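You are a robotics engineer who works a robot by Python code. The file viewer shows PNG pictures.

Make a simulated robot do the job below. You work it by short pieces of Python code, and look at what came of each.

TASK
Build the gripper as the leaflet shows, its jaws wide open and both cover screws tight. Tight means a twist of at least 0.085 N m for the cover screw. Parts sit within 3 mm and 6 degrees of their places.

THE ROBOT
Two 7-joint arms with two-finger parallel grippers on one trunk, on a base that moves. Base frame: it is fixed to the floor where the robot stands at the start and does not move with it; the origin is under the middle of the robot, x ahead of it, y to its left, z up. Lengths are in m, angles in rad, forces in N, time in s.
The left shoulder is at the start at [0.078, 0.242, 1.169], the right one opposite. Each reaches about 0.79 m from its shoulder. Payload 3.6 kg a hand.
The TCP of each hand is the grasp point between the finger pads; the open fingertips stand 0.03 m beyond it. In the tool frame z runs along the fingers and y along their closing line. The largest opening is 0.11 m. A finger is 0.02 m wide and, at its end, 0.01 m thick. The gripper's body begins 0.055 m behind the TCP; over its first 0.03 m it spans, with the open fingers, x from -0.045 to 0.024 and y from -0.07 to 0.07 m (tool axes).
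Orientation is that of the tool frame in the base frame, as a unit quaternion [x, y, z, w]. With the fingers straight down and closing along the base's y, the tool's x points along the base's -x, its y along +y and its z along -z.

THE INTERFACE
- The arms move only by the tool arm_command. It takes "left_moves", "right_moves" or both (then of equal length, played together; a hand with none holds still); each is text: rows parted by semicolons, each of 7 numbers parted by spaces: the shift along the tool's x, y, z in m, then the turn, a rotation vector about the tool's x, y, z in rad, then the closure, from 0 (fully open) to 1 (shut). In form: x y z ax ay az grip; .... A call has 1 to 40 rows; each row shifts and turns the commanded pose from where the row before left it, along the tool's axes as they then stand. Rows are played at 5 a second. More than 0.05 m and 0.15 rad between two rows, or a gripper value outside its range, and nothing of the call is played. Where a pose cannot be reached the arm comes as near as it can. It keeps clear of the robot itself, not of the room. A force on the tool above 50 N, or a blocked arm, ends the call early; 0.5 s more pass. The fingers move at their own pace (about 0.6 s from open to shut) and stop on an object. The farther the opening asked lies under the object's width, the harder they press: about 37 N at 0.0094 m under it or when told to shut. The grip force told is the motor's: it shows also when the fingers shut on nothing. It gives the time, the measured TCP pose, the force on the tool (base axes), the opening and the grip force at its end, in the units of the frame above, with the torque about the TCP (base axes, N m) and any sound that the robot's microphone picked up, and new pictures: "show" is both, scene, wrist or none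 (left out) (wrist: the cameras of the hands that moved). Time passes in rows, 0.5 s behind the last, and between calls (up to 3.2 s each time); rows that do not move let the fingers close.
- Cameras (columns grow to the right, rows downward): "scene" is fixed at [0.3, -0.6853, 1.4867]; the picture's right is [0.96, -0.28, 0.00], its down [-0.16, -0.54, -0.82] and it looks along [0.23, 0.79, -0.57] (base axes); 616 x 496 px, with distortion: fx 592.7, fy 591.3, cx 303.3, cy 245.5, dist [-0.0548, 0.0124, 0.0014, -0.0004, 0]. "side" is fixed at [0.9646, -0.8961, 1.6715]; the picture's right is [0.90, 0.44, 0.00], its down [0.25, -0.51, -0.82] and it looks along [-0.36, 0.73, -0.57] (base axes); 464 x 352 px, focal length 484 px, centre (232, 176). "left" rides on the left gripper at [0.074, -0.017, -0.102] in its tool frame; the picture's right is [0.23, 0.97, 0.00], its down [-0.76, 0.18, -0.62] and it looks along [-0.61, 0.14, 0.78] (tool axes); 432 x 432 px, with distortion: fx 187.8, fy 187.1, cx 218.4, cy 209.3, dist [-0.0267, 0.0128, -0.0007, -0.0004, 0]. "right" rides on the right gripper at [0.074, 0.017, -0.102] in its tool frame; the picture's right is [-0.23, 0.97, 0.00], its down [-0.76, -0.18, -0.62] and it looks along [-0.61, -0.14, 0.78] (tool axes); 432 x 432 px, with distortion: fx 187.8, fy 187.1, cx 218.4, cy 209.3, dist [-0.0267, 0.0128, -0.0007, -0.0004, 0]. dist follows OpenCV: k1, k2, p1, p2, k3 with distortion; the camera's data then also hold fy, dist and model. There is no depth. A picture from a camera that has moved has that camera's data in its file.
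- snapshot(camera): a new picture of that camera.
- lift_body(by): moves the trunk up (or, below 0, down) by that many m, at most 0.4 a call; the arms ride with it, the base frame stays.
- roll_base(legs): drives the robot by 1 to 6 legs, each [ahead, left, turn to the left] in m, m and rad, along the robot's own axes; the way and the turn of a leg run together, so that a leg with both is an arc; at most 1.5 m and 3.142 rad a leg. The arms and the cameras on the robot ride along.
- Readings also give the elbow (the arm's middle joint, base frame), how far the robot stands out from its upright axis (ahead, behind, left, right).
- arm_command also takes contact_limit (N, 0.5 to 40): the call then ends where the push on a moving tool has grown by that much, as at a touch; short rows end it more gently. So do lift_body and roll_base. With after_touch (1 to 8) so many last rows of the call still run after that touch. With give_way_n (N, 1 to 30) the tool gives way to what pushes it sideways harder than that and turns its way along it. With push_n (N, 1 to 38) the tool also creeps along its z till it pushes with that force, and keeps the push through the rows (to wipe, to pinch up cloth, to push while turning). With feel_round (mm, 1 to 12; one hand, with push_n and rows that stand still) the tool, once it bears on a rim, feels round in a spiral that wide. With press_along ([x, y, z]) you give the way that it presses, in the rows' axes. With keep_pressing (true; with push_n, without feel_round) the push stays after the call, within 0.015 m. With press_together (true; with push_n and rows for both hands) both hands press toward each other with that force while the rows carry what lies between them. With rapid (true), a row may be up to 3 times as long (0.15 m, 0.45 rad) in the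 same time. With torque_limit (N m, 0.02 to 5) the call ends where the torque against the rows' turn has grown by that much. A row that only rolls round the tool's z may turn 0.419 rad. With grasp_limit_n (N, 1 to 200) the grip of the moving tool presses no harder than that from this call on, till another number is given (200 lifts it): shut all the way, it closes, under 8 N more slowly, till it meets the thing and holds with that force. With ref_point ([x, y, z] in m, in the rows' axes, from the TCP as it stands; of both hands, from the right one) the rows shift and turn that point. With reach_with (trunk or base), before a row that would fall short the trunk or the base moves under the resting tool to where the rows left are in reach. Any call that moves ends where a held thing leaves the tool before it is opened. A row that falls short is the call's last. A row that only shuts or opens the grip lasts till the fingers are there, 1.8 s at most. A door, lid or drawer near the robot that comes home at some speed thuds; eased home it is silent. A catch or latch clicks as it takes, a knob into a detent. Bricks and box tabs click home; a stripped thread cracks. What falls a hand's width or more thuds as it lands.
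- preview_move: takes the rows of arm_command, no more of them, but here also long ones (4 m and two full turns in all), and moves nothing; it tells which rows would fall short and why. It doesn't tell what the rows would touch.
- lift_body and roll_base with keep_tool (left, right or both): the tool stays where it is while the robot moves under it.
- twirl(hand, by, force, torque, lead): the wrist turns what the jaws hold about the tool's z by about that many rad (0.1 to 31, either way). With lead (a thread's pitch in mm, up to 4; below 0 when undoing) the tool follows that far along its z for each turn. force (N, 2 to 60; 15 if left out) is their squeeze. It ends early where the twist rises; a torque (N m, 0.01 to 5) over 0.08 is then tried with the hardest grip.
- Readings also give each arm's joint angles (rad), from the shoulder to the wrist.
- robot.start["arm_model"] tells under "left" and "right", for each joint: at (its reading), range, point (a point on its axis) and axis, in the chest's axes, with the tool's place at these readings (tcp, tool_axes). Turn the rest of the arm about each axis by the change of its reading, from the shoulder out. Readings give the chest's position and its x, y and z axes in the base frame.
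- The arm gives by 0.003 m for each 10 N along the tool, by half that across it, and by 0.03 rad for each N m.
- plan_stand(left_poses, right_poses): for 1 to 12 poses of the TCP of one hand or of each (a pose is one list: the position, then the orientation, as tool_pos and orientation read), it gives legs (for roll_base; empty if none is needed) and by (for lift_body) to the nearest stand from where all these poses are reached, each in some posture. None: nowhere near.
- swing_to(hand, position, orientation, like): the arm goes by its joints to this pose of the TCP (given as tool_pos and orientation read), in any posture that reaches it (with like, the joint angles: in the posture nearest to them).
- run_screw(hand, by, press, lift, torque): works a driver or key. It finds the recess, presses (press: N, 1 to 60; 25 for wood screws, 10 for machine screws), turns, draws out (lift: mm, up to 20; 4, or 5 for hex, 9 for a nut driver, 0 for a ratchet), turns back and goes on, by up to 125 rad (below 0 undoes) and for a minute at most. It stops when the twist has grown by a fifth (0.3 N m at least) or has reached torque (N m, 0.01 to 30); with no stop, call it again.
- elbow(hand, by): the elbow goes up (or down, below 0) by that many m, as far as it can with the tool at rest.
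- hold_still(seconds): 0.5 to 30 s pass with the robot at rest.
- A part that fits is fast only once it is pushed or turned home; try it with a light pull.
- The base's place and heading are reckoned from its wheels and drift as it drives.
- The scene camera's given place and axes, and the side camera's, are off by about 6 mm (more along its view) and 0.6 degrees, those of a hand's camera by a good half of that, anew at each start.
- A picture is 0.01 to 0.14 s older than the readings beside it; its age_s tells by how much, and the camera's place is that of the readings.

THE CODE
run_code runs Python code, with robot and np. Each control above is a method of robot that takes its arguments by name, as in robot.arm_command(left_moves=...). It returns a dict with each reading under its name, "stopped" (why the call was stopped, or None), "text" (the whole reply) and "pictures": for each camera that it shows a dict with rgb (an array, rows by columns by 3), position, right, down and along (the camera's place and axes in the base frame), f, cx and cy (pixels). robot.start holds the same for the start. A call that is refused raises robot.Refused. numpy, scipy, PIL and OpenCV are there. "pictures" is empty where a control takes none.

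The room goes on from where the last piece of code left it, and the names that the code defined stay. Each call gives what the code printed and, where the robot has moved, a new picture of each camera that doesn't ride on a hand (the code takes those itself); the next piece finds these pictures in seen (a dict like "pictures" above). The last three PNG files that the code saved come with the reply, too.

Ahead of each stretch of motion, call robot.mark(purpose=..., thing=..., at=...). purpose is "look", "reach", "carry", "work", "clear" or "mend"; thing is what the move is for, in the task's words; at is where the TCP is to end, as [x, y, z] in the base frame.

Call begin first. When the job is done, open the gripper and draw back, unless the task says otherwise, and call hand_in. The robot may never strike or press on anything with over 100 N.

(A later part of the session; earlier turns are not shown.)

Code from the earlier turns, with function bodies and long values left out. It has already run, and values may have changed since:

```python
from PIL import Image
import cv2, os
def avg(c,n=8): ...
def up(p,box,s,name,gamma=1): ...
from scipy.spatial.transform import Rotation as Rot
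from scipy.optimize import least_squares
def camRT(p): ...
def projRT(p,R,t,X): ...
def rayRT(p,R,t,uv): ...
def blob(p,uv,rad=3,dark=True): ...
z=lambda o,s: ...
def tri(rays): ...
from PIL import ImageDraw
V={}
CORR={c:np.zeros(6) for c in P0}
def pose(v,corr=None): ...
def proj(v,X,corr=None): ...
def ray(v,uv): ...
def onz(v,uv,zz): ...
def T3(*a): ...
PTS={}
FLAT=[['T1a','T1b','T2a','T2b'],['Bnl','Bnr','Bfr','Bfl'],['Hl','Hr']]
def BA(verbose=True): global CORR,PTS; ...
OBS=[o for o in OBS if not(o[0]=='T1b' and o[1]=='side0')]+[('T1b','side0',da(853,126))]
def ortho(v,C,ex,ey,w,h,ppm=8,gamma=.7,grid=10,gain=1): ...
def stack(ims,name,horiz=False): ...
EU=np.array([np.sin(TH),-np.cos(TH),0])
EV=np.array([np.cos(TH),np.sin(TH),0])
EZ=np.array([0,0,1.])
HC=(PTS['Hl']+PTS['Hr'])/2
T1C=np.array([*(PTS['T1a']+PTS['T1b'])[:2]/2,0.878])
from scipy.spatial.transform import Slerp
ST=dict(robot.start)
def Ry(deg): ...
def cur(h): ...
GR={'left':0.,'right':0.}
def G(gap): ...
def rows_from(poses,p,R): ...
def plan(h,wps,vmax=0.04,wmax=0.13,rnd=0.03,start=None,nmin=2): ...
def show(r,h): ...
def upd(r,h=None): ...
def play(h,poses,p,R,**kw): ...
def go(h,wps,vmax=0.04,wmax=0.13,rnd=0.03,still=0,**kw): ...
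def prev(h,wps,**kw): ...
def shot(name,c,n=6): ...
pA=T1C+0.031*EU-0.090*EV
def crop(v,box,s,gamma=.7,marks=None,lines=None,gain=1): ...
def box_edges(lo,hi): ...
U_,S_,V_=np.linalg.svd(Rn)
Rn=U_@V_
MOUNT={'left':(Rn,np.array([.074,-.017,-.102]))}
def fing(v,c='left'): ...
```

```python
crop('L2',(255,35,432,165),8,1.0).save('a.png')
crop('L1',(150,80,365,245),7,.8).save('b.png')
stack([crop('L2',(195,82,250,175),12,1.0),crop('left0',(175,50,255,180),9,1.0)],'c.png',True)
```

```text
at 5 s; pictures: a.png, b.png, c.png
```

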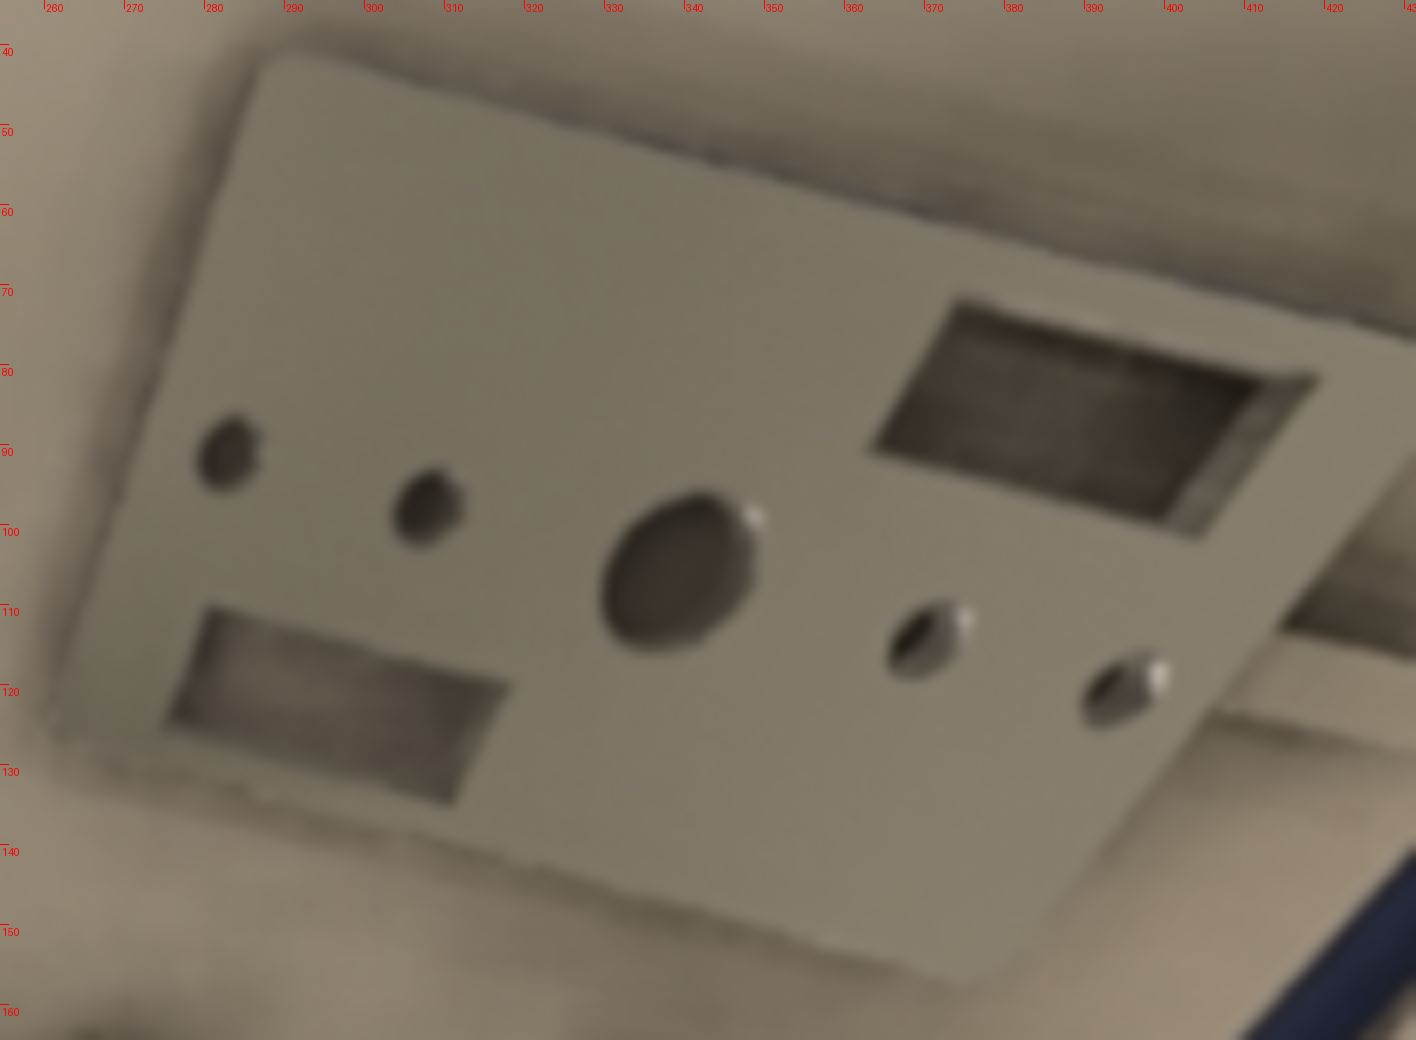

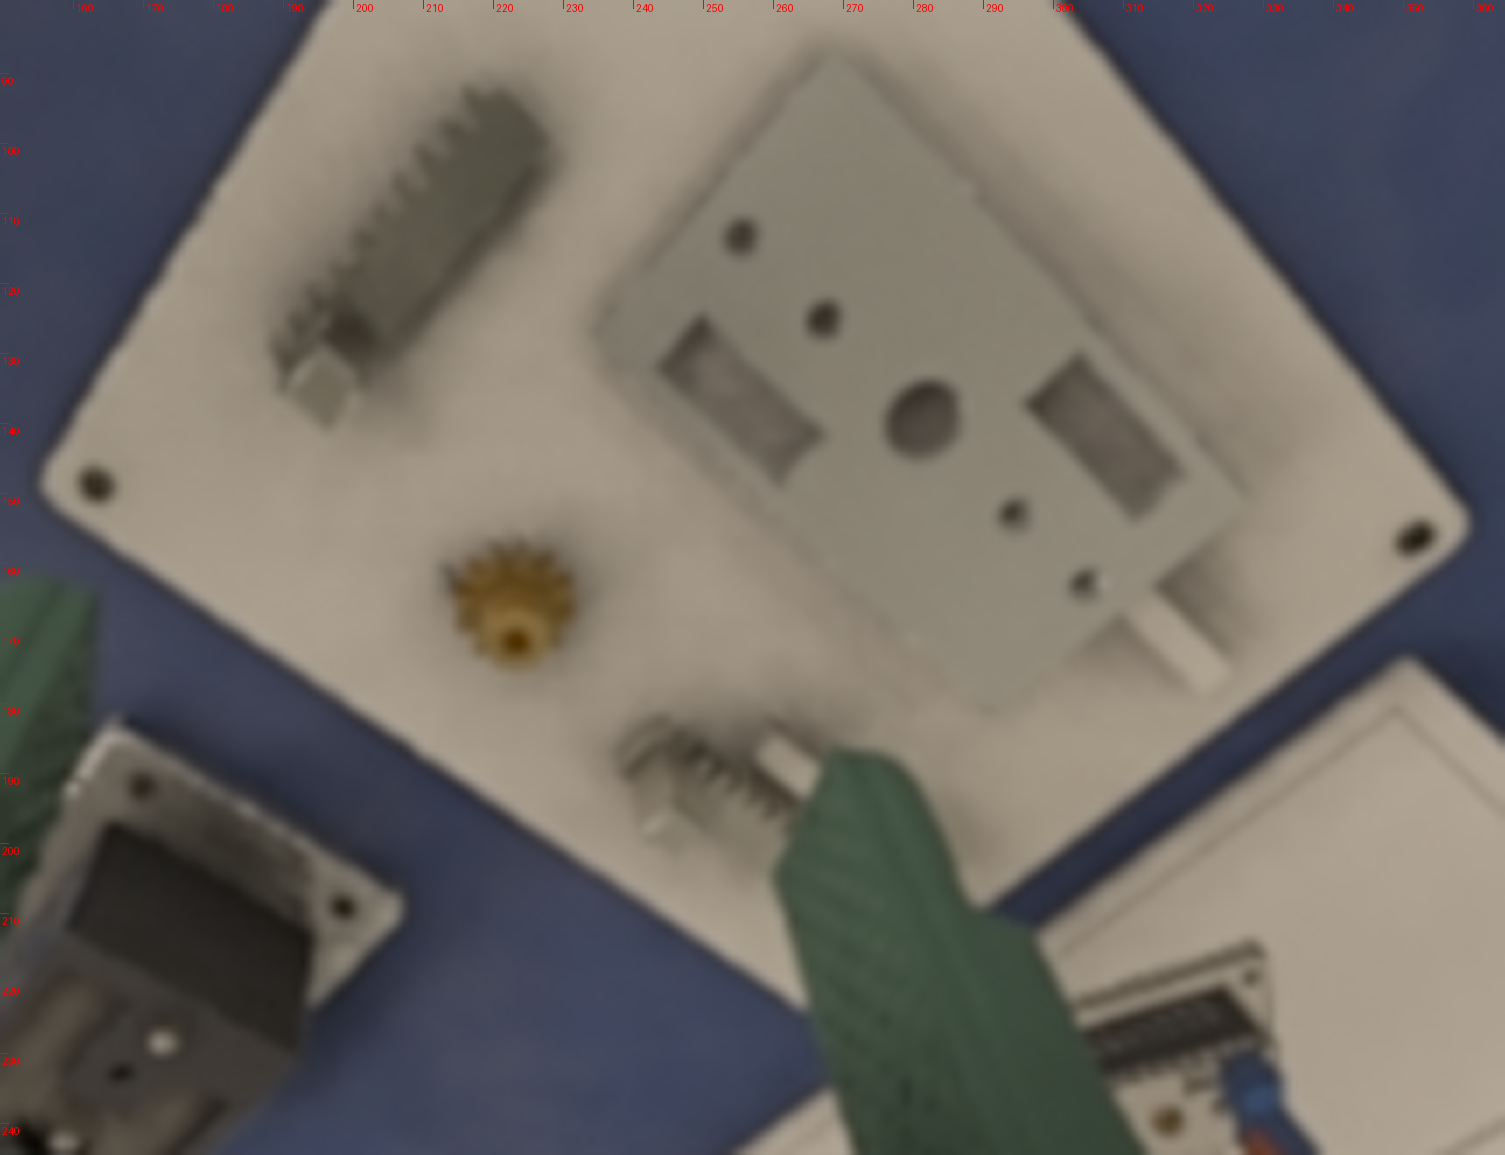

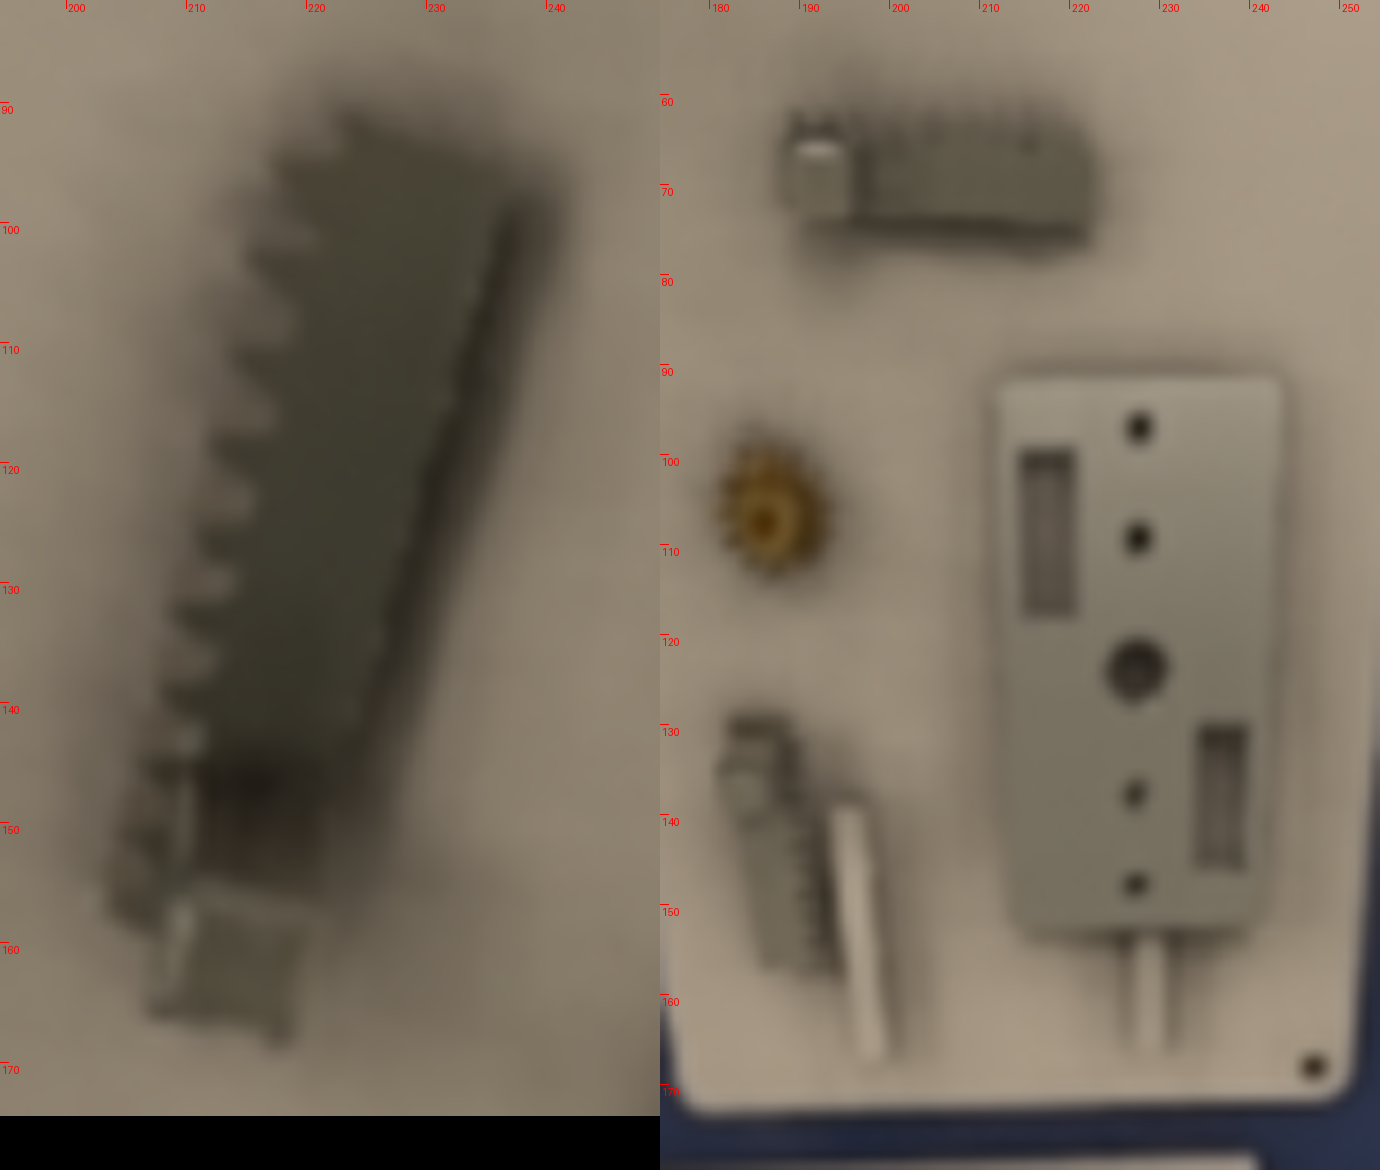

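```python
# commanded chain
p1,R1=V['L1']['tcp']; c1=(np.array([0.478,0.177,1.04]),Ry(-50))
t2=(np.array([pA[0],pA[1],0.96]),Ry(-77))
c2=(c1[0]+c1[1].apply(R1.inv().apply(t2[0]-p1)),c1[1]*R1.inv()*t2[1])
CMD={'left':c2,'right':cur('right')}
V['left0']['cmd']=V['left0']['tcp'];V['right0']['cmd']=V['right0']['tcp'];V['L1']['cmd']=c1;V['L2']['cmd']=c2
def nomR(sg):
    R=np.array([[sg*0.2270,0.9739,0],[-0.7623,sg*0.1777,-0.6223],[-0.6061,sg*0.1413,0.7827]]).T
    U,S,W=np.linalg.svd(R); return U@W
MOUNT={'left':(nomR(1),np.array([.074,-.017,-.102])),'right':(nomR(-1),np.array([.074,.017,-.102]))}
DV={}  # per-view tcp correction
CORR['left']=np.zeros(6);CORR['right']=np.zeros(6)
def tcp(v,dv=None):
    p,R=V[v]['cmd']; k=(dv if dv is not None else DV).get(v,np.zeros(6))
    return p+k[:3],Rot.from_rotvec(k[3:])*R
def mount(c,corr=None):
    k=(corr or CORR)[c]; R,t=MOUNT[c]; return Rot.from_rotvec(k[3:]).as_matrix()@R,t+k[:3]
def pose(v,corr=None,dv=None):
    p=V[v]; c=p['cam']
    if c in MOUNT:
        q,S=tcp(v,dv); R,t=mount(c,corr); return S.as_matrix()@R,q+S.apply(t)
    R,t=camRT(p); k=(corr or CORR)[c]
    return R@Rot.from_rotvec(k[3:]).as_matrix(), t+R@k[:3]
def proj(v,X,corr=None,dv=None): return projRT(V[v],*pose(v,corr,dv),X)
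def add(v,o,s,d,rad=None,xoff=0):
    global OBS
    for n,(a,b) in d.items():
        uv=np.array([o[0]+(a-xoff)/s-.5,o[1]+b/s-.5])
        if rad:
            u2=blob(V[v],uv,rad)
            if np.linalg.norm(u2-uv)>.8: print('far',v,n,u2-uv)
            else: uv=u2
        OBS=[x for x in OBS if not(x[0]==n and x[1]==v)]+[(n,v,uv)]
add('L2',(255,35),8,{'C1':(231,453),'C2':(430,507),'C3':(682,572),'C4':(928,640),'C5':(1123,690),'S1a':(209,603),'S1b':(515,682),'S1c':(453,808),'S1d':(163,727),'S2a':(956,295),'S2b':(1324,373),'S2c':(1201,541),'S2d':(865,453)})
add('L2',(140,155),10,{'T1a':(482,357),'Bnl':(760,768)},3.8)
add('L2',(140,155),10,{'Pin':(1294,325)})
add('L1',(150,80),7,{'T1a':(97,485),'T1b':(1415,538),'Bnl':(141,786),'Bfl':(343,907),'C1':(740,236),'C2':(824,319),'Hl':(121,1073)},3.2)
add('L1',(150,80),7,{'C3':(923,419),'C4':(1015,514),'C5':(1087,583),'S1a':(704,314),'S1b':(828,434),'S1c':(781,486),'S1d':(656,367),'S2a':(1080,351),'S2b':(1187,472),'S2c':(1136,522),'S2d':(1023,404),'Pin':(516,643)})
add('left0',(175,50),9,{'C1':(1139,427),'C2':(1138,538),'C3':(1137,670),'C4':(1136,794),'C5':(1135,884),'S1a':(1077,447),'S1b':(1077,619),'S1c':(1021,619),'S1d':(1018,448),'S2a':(1250,723),'S2b':(1246,872),'S2c':(1194,872),'S2d':(1197,724),'Pin':(765,523)},xoff=660)
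add('scene0',(205,185),6,{'C1':(321,292),'C2':(385,266),'C3':(461,231),'C4':(534,198),'C5':(593,171),'Pin':(494,364)})
add('right0',(250,70),7,{'C1':(1232,349),'C2':(1228,421),'C3':(1222,511),'C4':(1221,599),'C5':(1221,662),'Pin':(929,548)})
# fingertip corners: (view, side, front/back, uv)
FO=[('left0',-1,1,(142.7,159.2)),('left0',-1,-1,(142.7,180.3)),('left0',1,1,(285.6,188.7)),('L2',-1,1,(183.3,168.2)),('L2',1,1,(251.2,182.4)),('L2',1,-1,(243.5,201.3)),
    ('L1',-1,1,(163.8,164.0)),('L1',1,1,(267.6,186.0)),('L1',1,-1,(259.8,204.5))]
FP=np.array([.009,.03,0.])
SIG={}
def BA(verbose=True,sp=.0012,sr=.003,pts=False):
    global CORR,PTS,DV,FP
    names=sorted({o[0] for o in OBS}); names=[n for n in names if sum(o[0]==n for o in OBS)>=2]
    cams=list(CORR); hv=sorted({o[1] for o in OBS if V[o[1]]['cam'] in MOUNT and o[0] in names})
    x0=np.concatenate([CORR[c] for c in cams]+[DV.get(v,np.zeros(6)) for v in hv]+[FP]+[PTS[n] if n in PTS else tri([ray(v,uv) for m,v,uv in OBS if m==n]) for n in names])
    byv={}
    for n,v,uv in OBS:
        if n in names: byv.setdefault(v,[]).append((names.index(n),uv))
    a=6*len(cams); b=a+6*len(hv)
    def un(x): return {c:x[6*i:6*i+6] for i,c in enumerate(cams)},{v:x[a+6*i:a+6*i+6] for i,v in enumerate(hv)},x[b:b+3],x[b+3:].reshape(-1,3)
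    def res(x,det=False):
        co,dv,fp,X=un(x); r=[];D=[]
        for v,l in byv.items():
            e=proj(v,X[[i for i,_ in l]],co,dv)-np.array([u for _,u in l]); r.append(e.ravel()/0.25)
            if det: D+=[(v,names[i],ee) for (i,_),ee in zip(l,e)]
        for v,s,f,uv in FO:
            e=projRT(V[v],*mount(V[v]['cam'],co),[f*fp[0],s*(V[v]['gap']/2+fp[2]),fp[1]])[0]-uv; r.append(e/.4)
            if det: D.append((v,'fing%d%d'%(s,f),e))
        if det: return D
        r.append((fp-[.0095,.03,0])/[.001,.0007,.0005])
        for c in cams:
            s=[.005,.005,.008,.008,.008,.008] if c in('scene','side') else [.0025]*3+[.005]*3
            r.append(co[c]/s)
        for v in hv: r.append(dv[v]/np.array([sp]*3+[sr]*3)/SIG.get(v,1))
        for g in FLAT:
            zz=np.array([X[names.index(n),2] for n in g if n in names])
            if len(zz): r.append((zz-zz.mean())/0.0002)
        return np.concatenate(r)
    s=least_squares(res,x0,loss='soft_l1',x_scale=0.001,max_nfev=40)
    CORR,d,FP,X=un(s.x); DV.update(d); PTS.update(dict(zip(names,X)))
    sd=np.sqrt(np.diag(np.linalg.inv(s.jac.T@s.jac)))
    if verbose:
        for i,c in enumerate(cams): print(c,(CORR[c]*1000).round(1),sd[6*i:6*i+6].round(4)*1000)
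        print('FP',FP)
        for v in hv:
            c=V[v]['cam']; p,R=V[v]['cmd']; Rc,t=camRT(V[v]); q=t-Rc@MOUNT[c][0].T@MOUNT[c][1]
            print(v,'fit',(DV[v]*1000).round(1),'read',((V[v]['tcp'][0]-p)*1000).round(1),((V[v]['tcp'][1]*R.inv()).as_rotvec()*1000).round(1),'cam',((q-p)*1000).round(1),(Rot.from_matrix(Rc@MOUNT[c][0].T@R.as_matrix().T).as_rotvec()*1000).round(1))
        if pts:
            for i,n in enumerate(names): print(n,PTS[n],(sd[b+3+3*i:][:3]*1000).round(1))
        D=res(s.x,True); print('rms',np.sqrt(np.mean([e@e/2 for _,_,e in D])))
        for v,n,e in D:
            if np.abs(e).max()>.6: print('  ',v,n,e)
BA(pts=True)
```

```text
far L2 Bnl [1.0078 0.5383]
scene [ 2.4 -1.8  2.4 -3.1  1.8  7.4] [3.2 2.9 4.1 2.5 3.  3.1]
side [-1.3  1.8 -2.4 -3.8 -4.1  8.9] [3.9 4.1 6.  3.  2.9 3.7]
left [ 2.3  1.   2.6 -1.2  2.9 -5.3] [0.9 0.6 1.2 2.9 3.4 2.8]
right [-3.4  1.8  0.9  2.9  0.4  1. ] [2.5 2.1 1.9 3.8 4.1 3.4]
FP [0.0094 0.0298 0.0013]
L1 fit [-1.2  0.6  0.3  0.3  0.6  2.3] read [-0.1  0.3  0.1] [0.8 1.8 3.5] cam [-2.   0.3 -1.3] [1.2 0.6 4. ]
L2 fit [ 0.1 -1.  -0.8  0.1  0.1 -1.8] read [ 1.8 -0.8  1. ] [ 2.4  0.6 -0.8] cam [ 1.3 -2.9  0.6] [ 2.7  2.2 -3.4]
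left0 fit [ 0.1 -0.   0.6  1.1 -0.5 -0.1] read [0. 0. 0.] [0. 0. 0.] cam [ 0.4 -2.1 -0.9] [ 1.1 -0.7  1.6]
right0 fit [ 0.5  0.3 -0.2 -1.2  0.3 -0.6] read [0. 0. 0.] [0. 0. 0.] cam [ 0.5 -0.3 -1.7] [ 0.8 -3.6  0. ]
Bfl [0.5653 0.0705 0.8704] [1.3 1.2 1.9]
Bfr [ 0.6018 -0.0681  0.8704] [1.4 1.6 1.9]
Bnl [0.5077 0.0555 0.8704] [1.1 1.1 1.9]
Bnr [ 0.5447 -0.0827  0.8704] [1.3 1.6 1.9]
C1 [0.4859 0.2337 0.8734] [1.1 1.  2. ]
C2 [0.5072 0.2391 0.8758] [1.1 1.  2. ]
C3 [0.5343 0.2462 0.8791] [1.2 1.1 2.1]
C4 [0.5609 0.2529 0.8833] [1.2 1.1 2. ]
C5 [0.582  0.2585 0.8864] [1.3 1.1 2. ]
Hl [0.5472 0.0207 0.9158] [1.2 1.2 1.8]
Hr [ 0.5615 -0.0334  0.9158] [1.2 1.4 1.8]
Pin [0.5214 0.1568 0.8896] [1.1 1.  1.9]
S1a [0.4933 0.2211 0.8721] [1.3 1.  3.2]
S1b [0.5264 0.23   0.8787] [1.4 1.  2.7]
S1c [0.5292 0.2167 0.8801] [1.4 1.  2.6]
S1d [0.4962 0.2082 0.8731] [1.3 1.  3. ]
S2a [0.5404 0.2758 0.8772] [1.6 1.2 2.8]
S2b [0.5722 0.2845 0.8857] [1.6 1.3 2.4]
S2c [0.5756 0.271  0.8859] [1.6 1.2 2.3]
S2d [0.5432 0.2628 0.8781] [1.5 1.1 2.5]
T1a [0.4488 0.1001 0.8666] [1.  1.  1.9]
T1b [0.6277 0.3236 0.8667] [1.5 1.4 1.9]
T2a [ 0.5155 -0.151   0.8666] [1.3 1.8 1.9]
T2b [ 0.7826 -0.257   0.8666] [2.2 2.4 1.9]
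rms 0.21189612486536827
   L1 S2b [ 1.142 -0.073]
   left0 fing-1-1 [0.1983 1.03  ]
   left0 fing11 [-0.1221  0.9939]
   L1 fing11 [0.781  0.0212]
at 5 s; pictures: none, as the robot has not moved
```

```python
def ray(v,uv):
    R,t=pose(v); return t,rayRT(V[v],R,t,uv)[0]
print(T3(('L2',(213.8,161.7)),('L1',(195.6,134.8)),('left0',(192.3,69.3)),('right0',(250+1030/7-.5,70+322/7-.5))))
def dirs(deg):
    t=np.radians(deg); return np.array([np.sin(t),-np.cos(t),0]),np.array([np.cos(t),np.sin(t),0])
eu,ev=dirs(12.5)
c=np.array([.4578,.1615,0])
stack([ortho(v,c+[0,0,.8745]-.022*eu,eu,ev,90,36,12,1.0,5,1.6) for v in['L2','L1','right0']],'a.png')
stack([ortho(v,c+[0,0,.897],eu,ev,30,30,12,1.0,5,1.5) for v in['L2','L1','left0','right0']],'b.png',True)
```

```text
(array([0.4568, 0.1597, 0.8952]), [0.5, 0.1, 0.6, 0.3])
at 5 s; pictures: a.png, b.png
```

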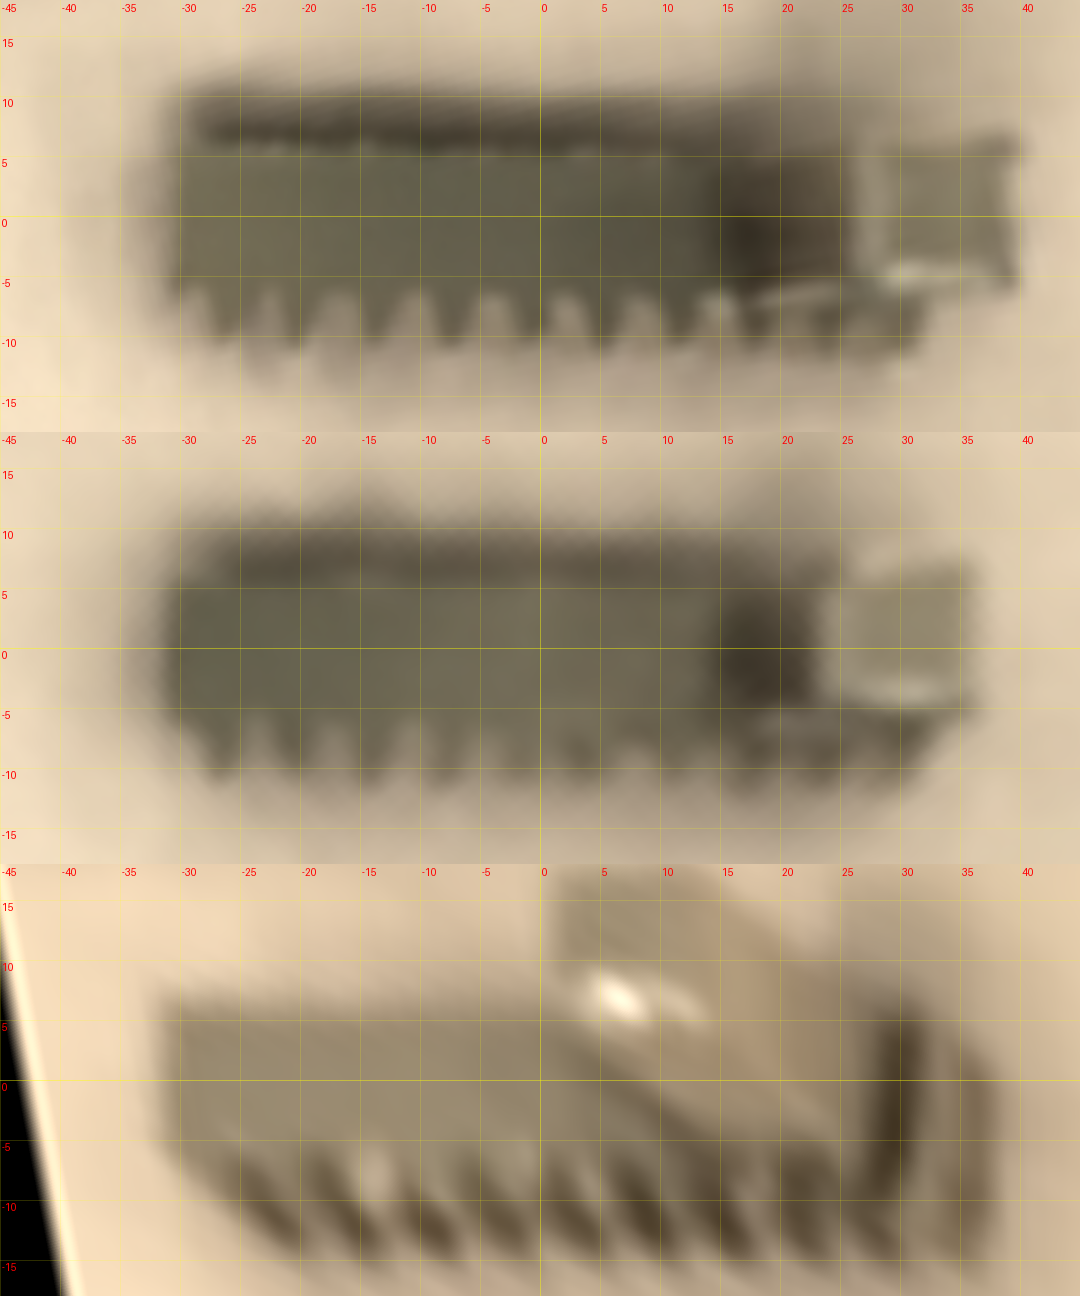

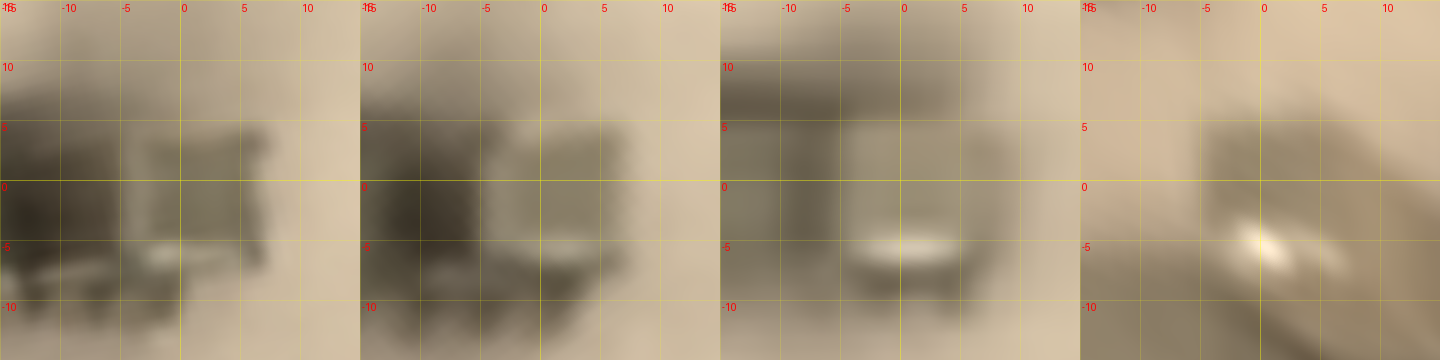

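```python
def play(h,poses,p,R,**kw):
    r=robot.arm_command(**{h+'_moves':rows_from(poses,p,R)},**kw); GR[h]=poses[-1][2]
    CMD[h]=(np.array(poses[-1][0]),poses[-1][1]); upd(r,h)
    print('   read-cmd',((cur(h)[0]-CMD[h][0])*1000).round(1))
    return r
def go(h,wps,vmax=0.04,wmax=0.13,rnd=0.03,still=0,**kw):
    poses,p,R=plan(h,wps,vmax,wmax,rnd,start=CMD[h]); poses+= [poses[-1]]*still
    return play(h,poses,p,R,**kw)
def prev(h,wps,**kw):
    poses,p,R=plan(h,wps,start=CMD[h],**kw); r=robot.preview_move(**{h+'_moves':rows_from(poses,p,R)}); print(len(poses),r['text'])
def grip(h,g,**kw):
    p,R=CMD[h]; return play(h,[(p,R,g)],p,R,**kw)
def shot(name,c,n=6):
    q=avg(c,n); q['cam']=c
    if c in('left','right'): q['tcp']=cur(c); q['gap']=ST[c+'_finger_gap']; q['cmd']=CMD[c]; q['j']=ST[c+'_joint angles']
    V[name]=q; return q
gA=np.array([.4568,.1601,.914])
go('left',[(gA,Ry(-78.3),G(.028))],vmax=.02); shot('L3','left')
crop('L3',(130,60,330,240),6,.8).save('a.png')
```

```text
left t 6.4 pos [0.4567, 0.1598, 0.916] yaw -78.30 zax [ 0.  0. -1.] F [0.9, -0.2, 0.0] T [0.02, -0.01, 0.02] gap 0.0273 gf 0.0 stopped: None
    ["left joints allow a turn about the tool's z of: [3.84, -2.618]"]
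   read-cmd [-0.1 -0.3  2. ]
at 6 s; pictures: scene, side, a.png
```

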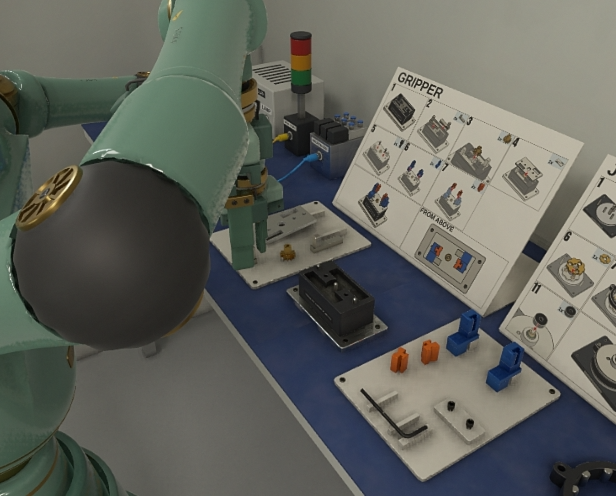

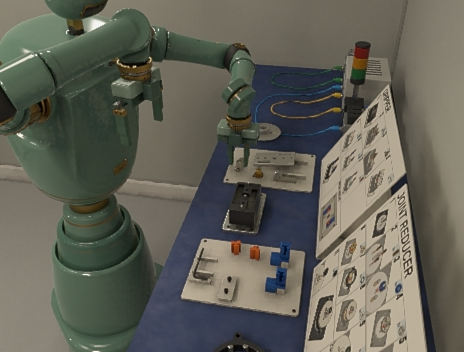

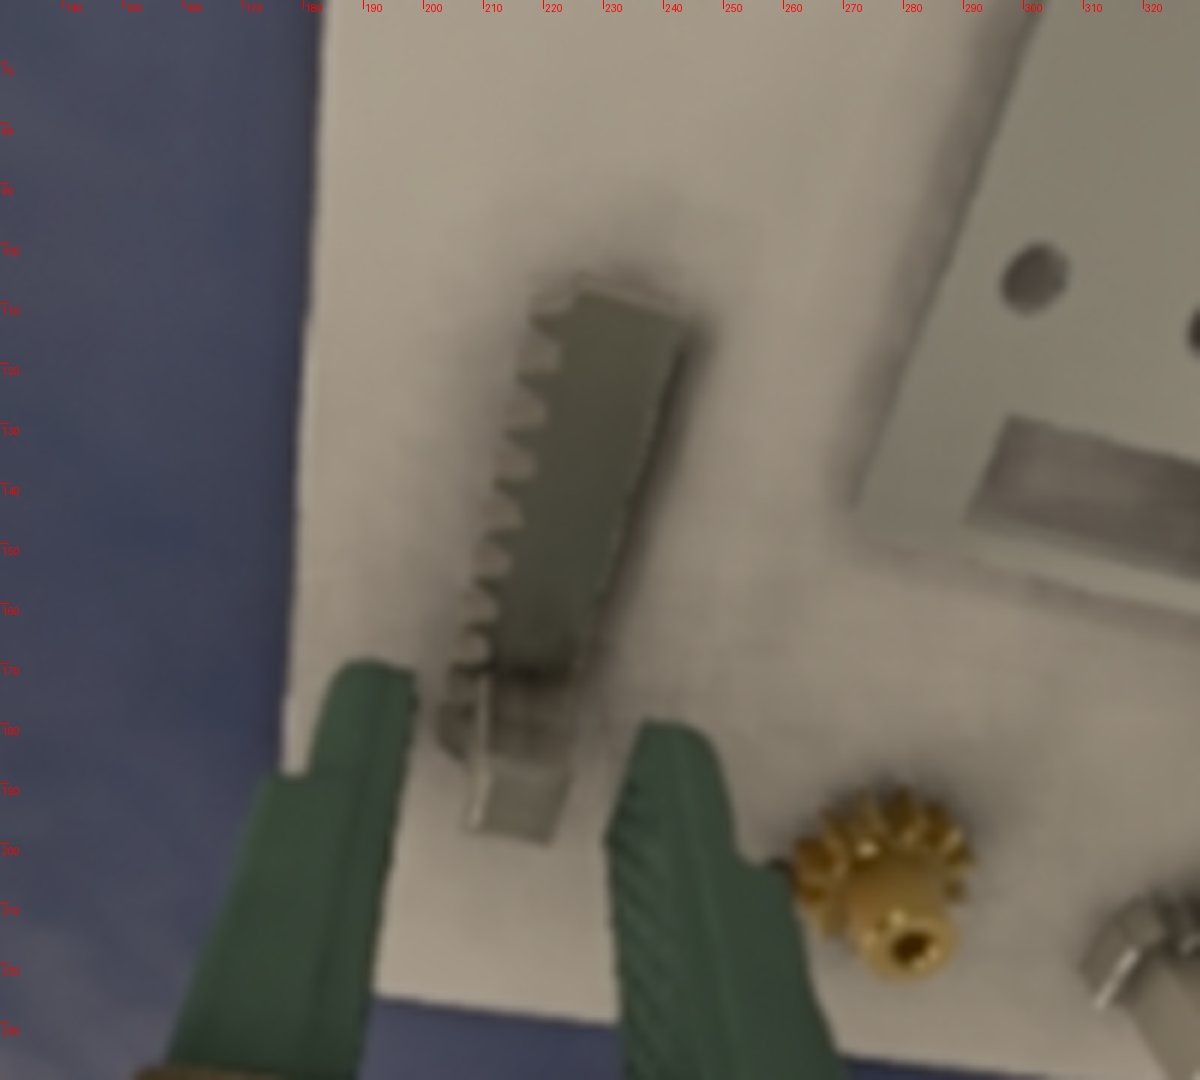

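```python
add('L3',(130,60),6,{'C1':(1035,278),'S1a':(1008,412),'S1d':(961,524),'Pin':(910,946)})
FO+=[('L3',-1,1,(199.0,170.2)),('L3',1,1,(236.5,177.8)),('L3',1,-1,(229.8,197.0))]
def toolortho(v,zt,cx,cy,w,h,ppm=12,gamma=1,grid=5,gain=1.5):
    """plane at tool z=zt (m); picture right = -tool x, up = tool y"""
    p,R=tcp(v); M=R.as_matrix()
    return ortho(v,p+R.apply([cx,cy,zt]),-M[:,0],M[:,1],w,h,ppm,gamma,grid,gain)
robot.mark(purpose='reach',thing='first rack',at=gA.tolist())
grip('left',1.0,grasp_limit_n=28); shot('L4','left')
stack([toolortho(v,.0395,.02,0,90,36) for v in('L3','L4')],'a.png')
crop('L4',(130,60,330,240),6,.8).save('b.png')
```

```text
left t 7.4 pos [0.4568, 0.1593, 0.9155] yaw -78.39 zax [-0.0028 -0.0003 -1.    ] F [-0.9, 0.2, 1.1] T [-0.05, 0.02, 0.04] gap 0.0112 gf 25.2 stopped: None
    ["left joints allow a turn about the tool's z of: [3.84, -2.618]"]
   read-cmd [ 0.  -0.8  1.5]
at 7 s; pictures: scene, side, a.png, b.png
```

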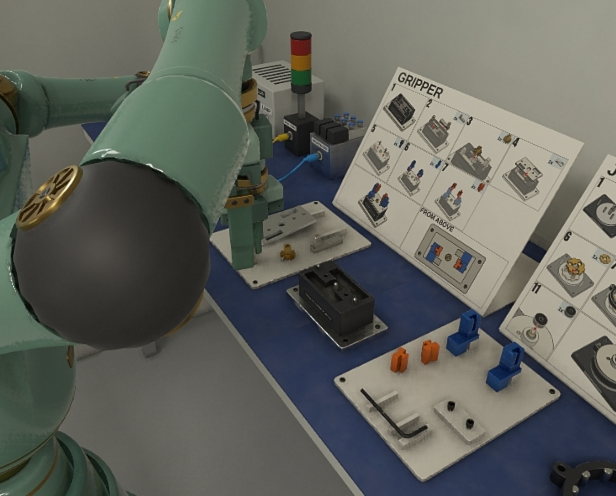

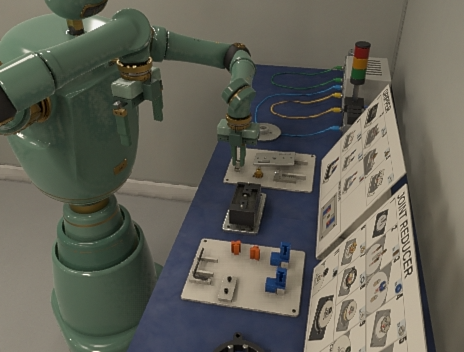

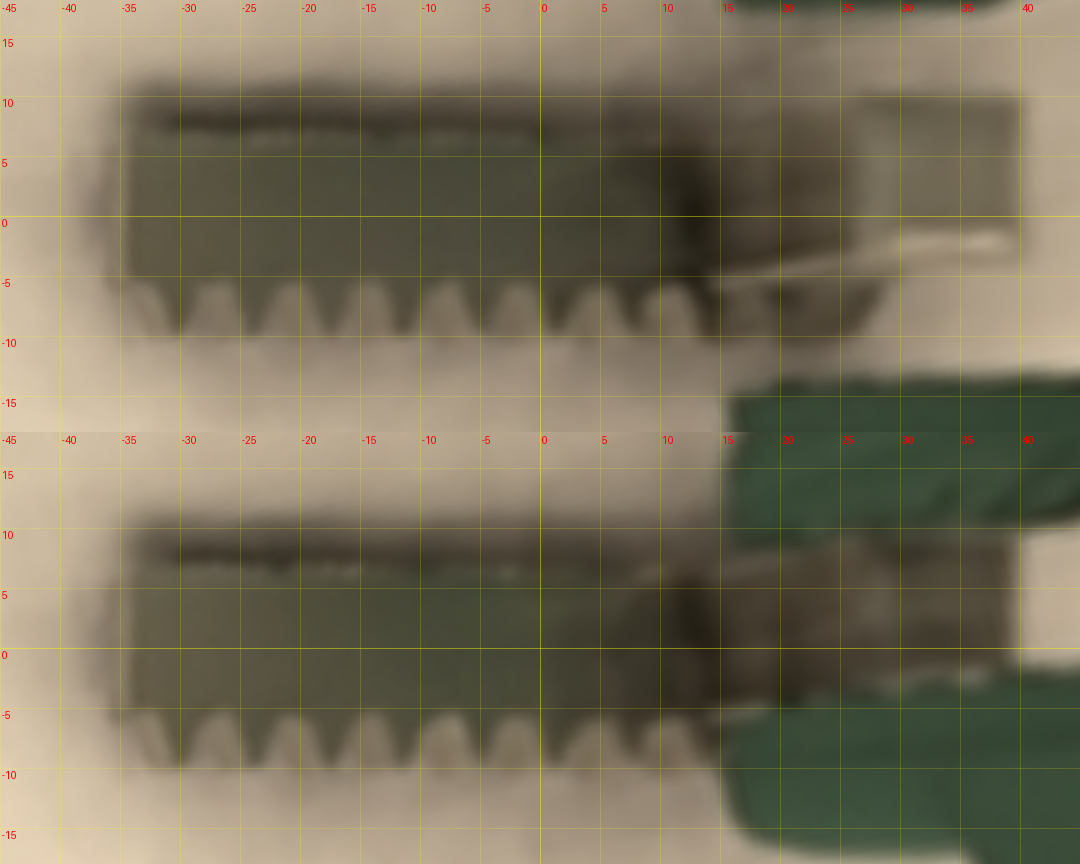

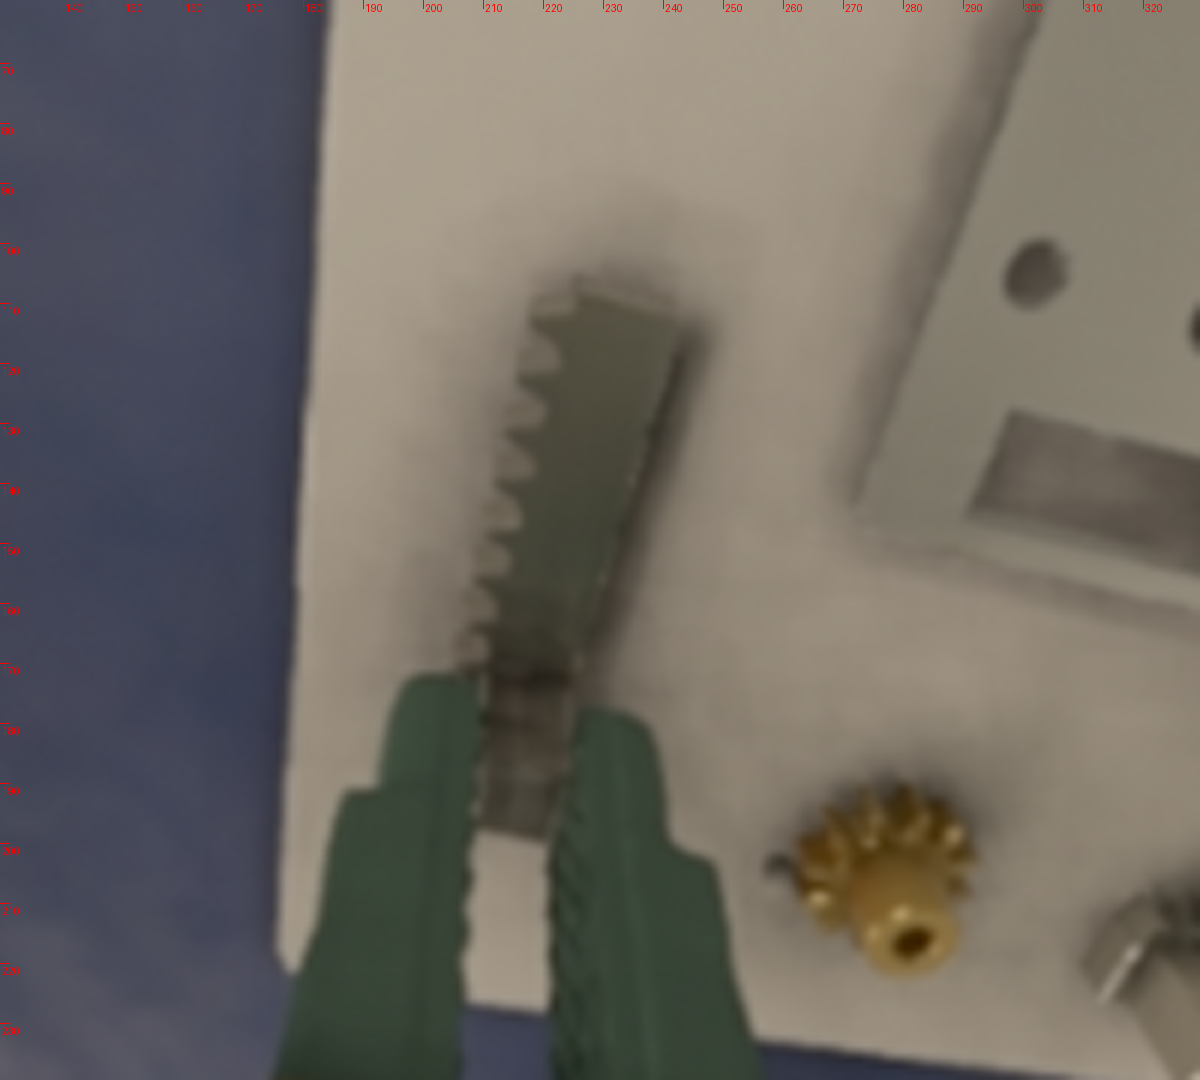

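```python
HC=(PTS['Hl']+PTS['Hr'])/2; print(HC)
TH=14.9; EU,EV=dirs(TH)
def HP(u,v,w=0): return HC+(u*EU+v*EV+w*EZ)/1000
robot.mark(purpose='carry',thing='first rack',at=HP(41,20,39).tolist())
go('left',[(gA+[0,0,.075],Ry(-78.3),1),(HP(38,20,78),Ry(TH-90+.4),1),(HP(38,20,57),Ry(TH-90+.4),1)],vmax=.035,rnd=.035); shot('L5','left')
crop('L5',(130,20,330,240),5,.55).save('a.png')
shot('sc5','scene',2); crop('sc5',(270,200,410,360),7,.6).save('b.png')
```

```text
[ 0.5544 -0.0064  0.9158]
left t 10.3 pos [0.5817, -0.0407, 0.9746] yaw -74.73 zax [ 0.0032 -0.0024 -1.    ] F [-0.3, -0.7, -1.9] T [0.01, -0.02, -0.05] gap 0.0112 gf 24.6 stopped: None
    ["left joints allow a turn about the tool's z of: [3.316, -2.967]"]
   read-cmd [-1.8 -2.7  1.8]
at 10 s; pictures: scene, side, a.png, b.png
```

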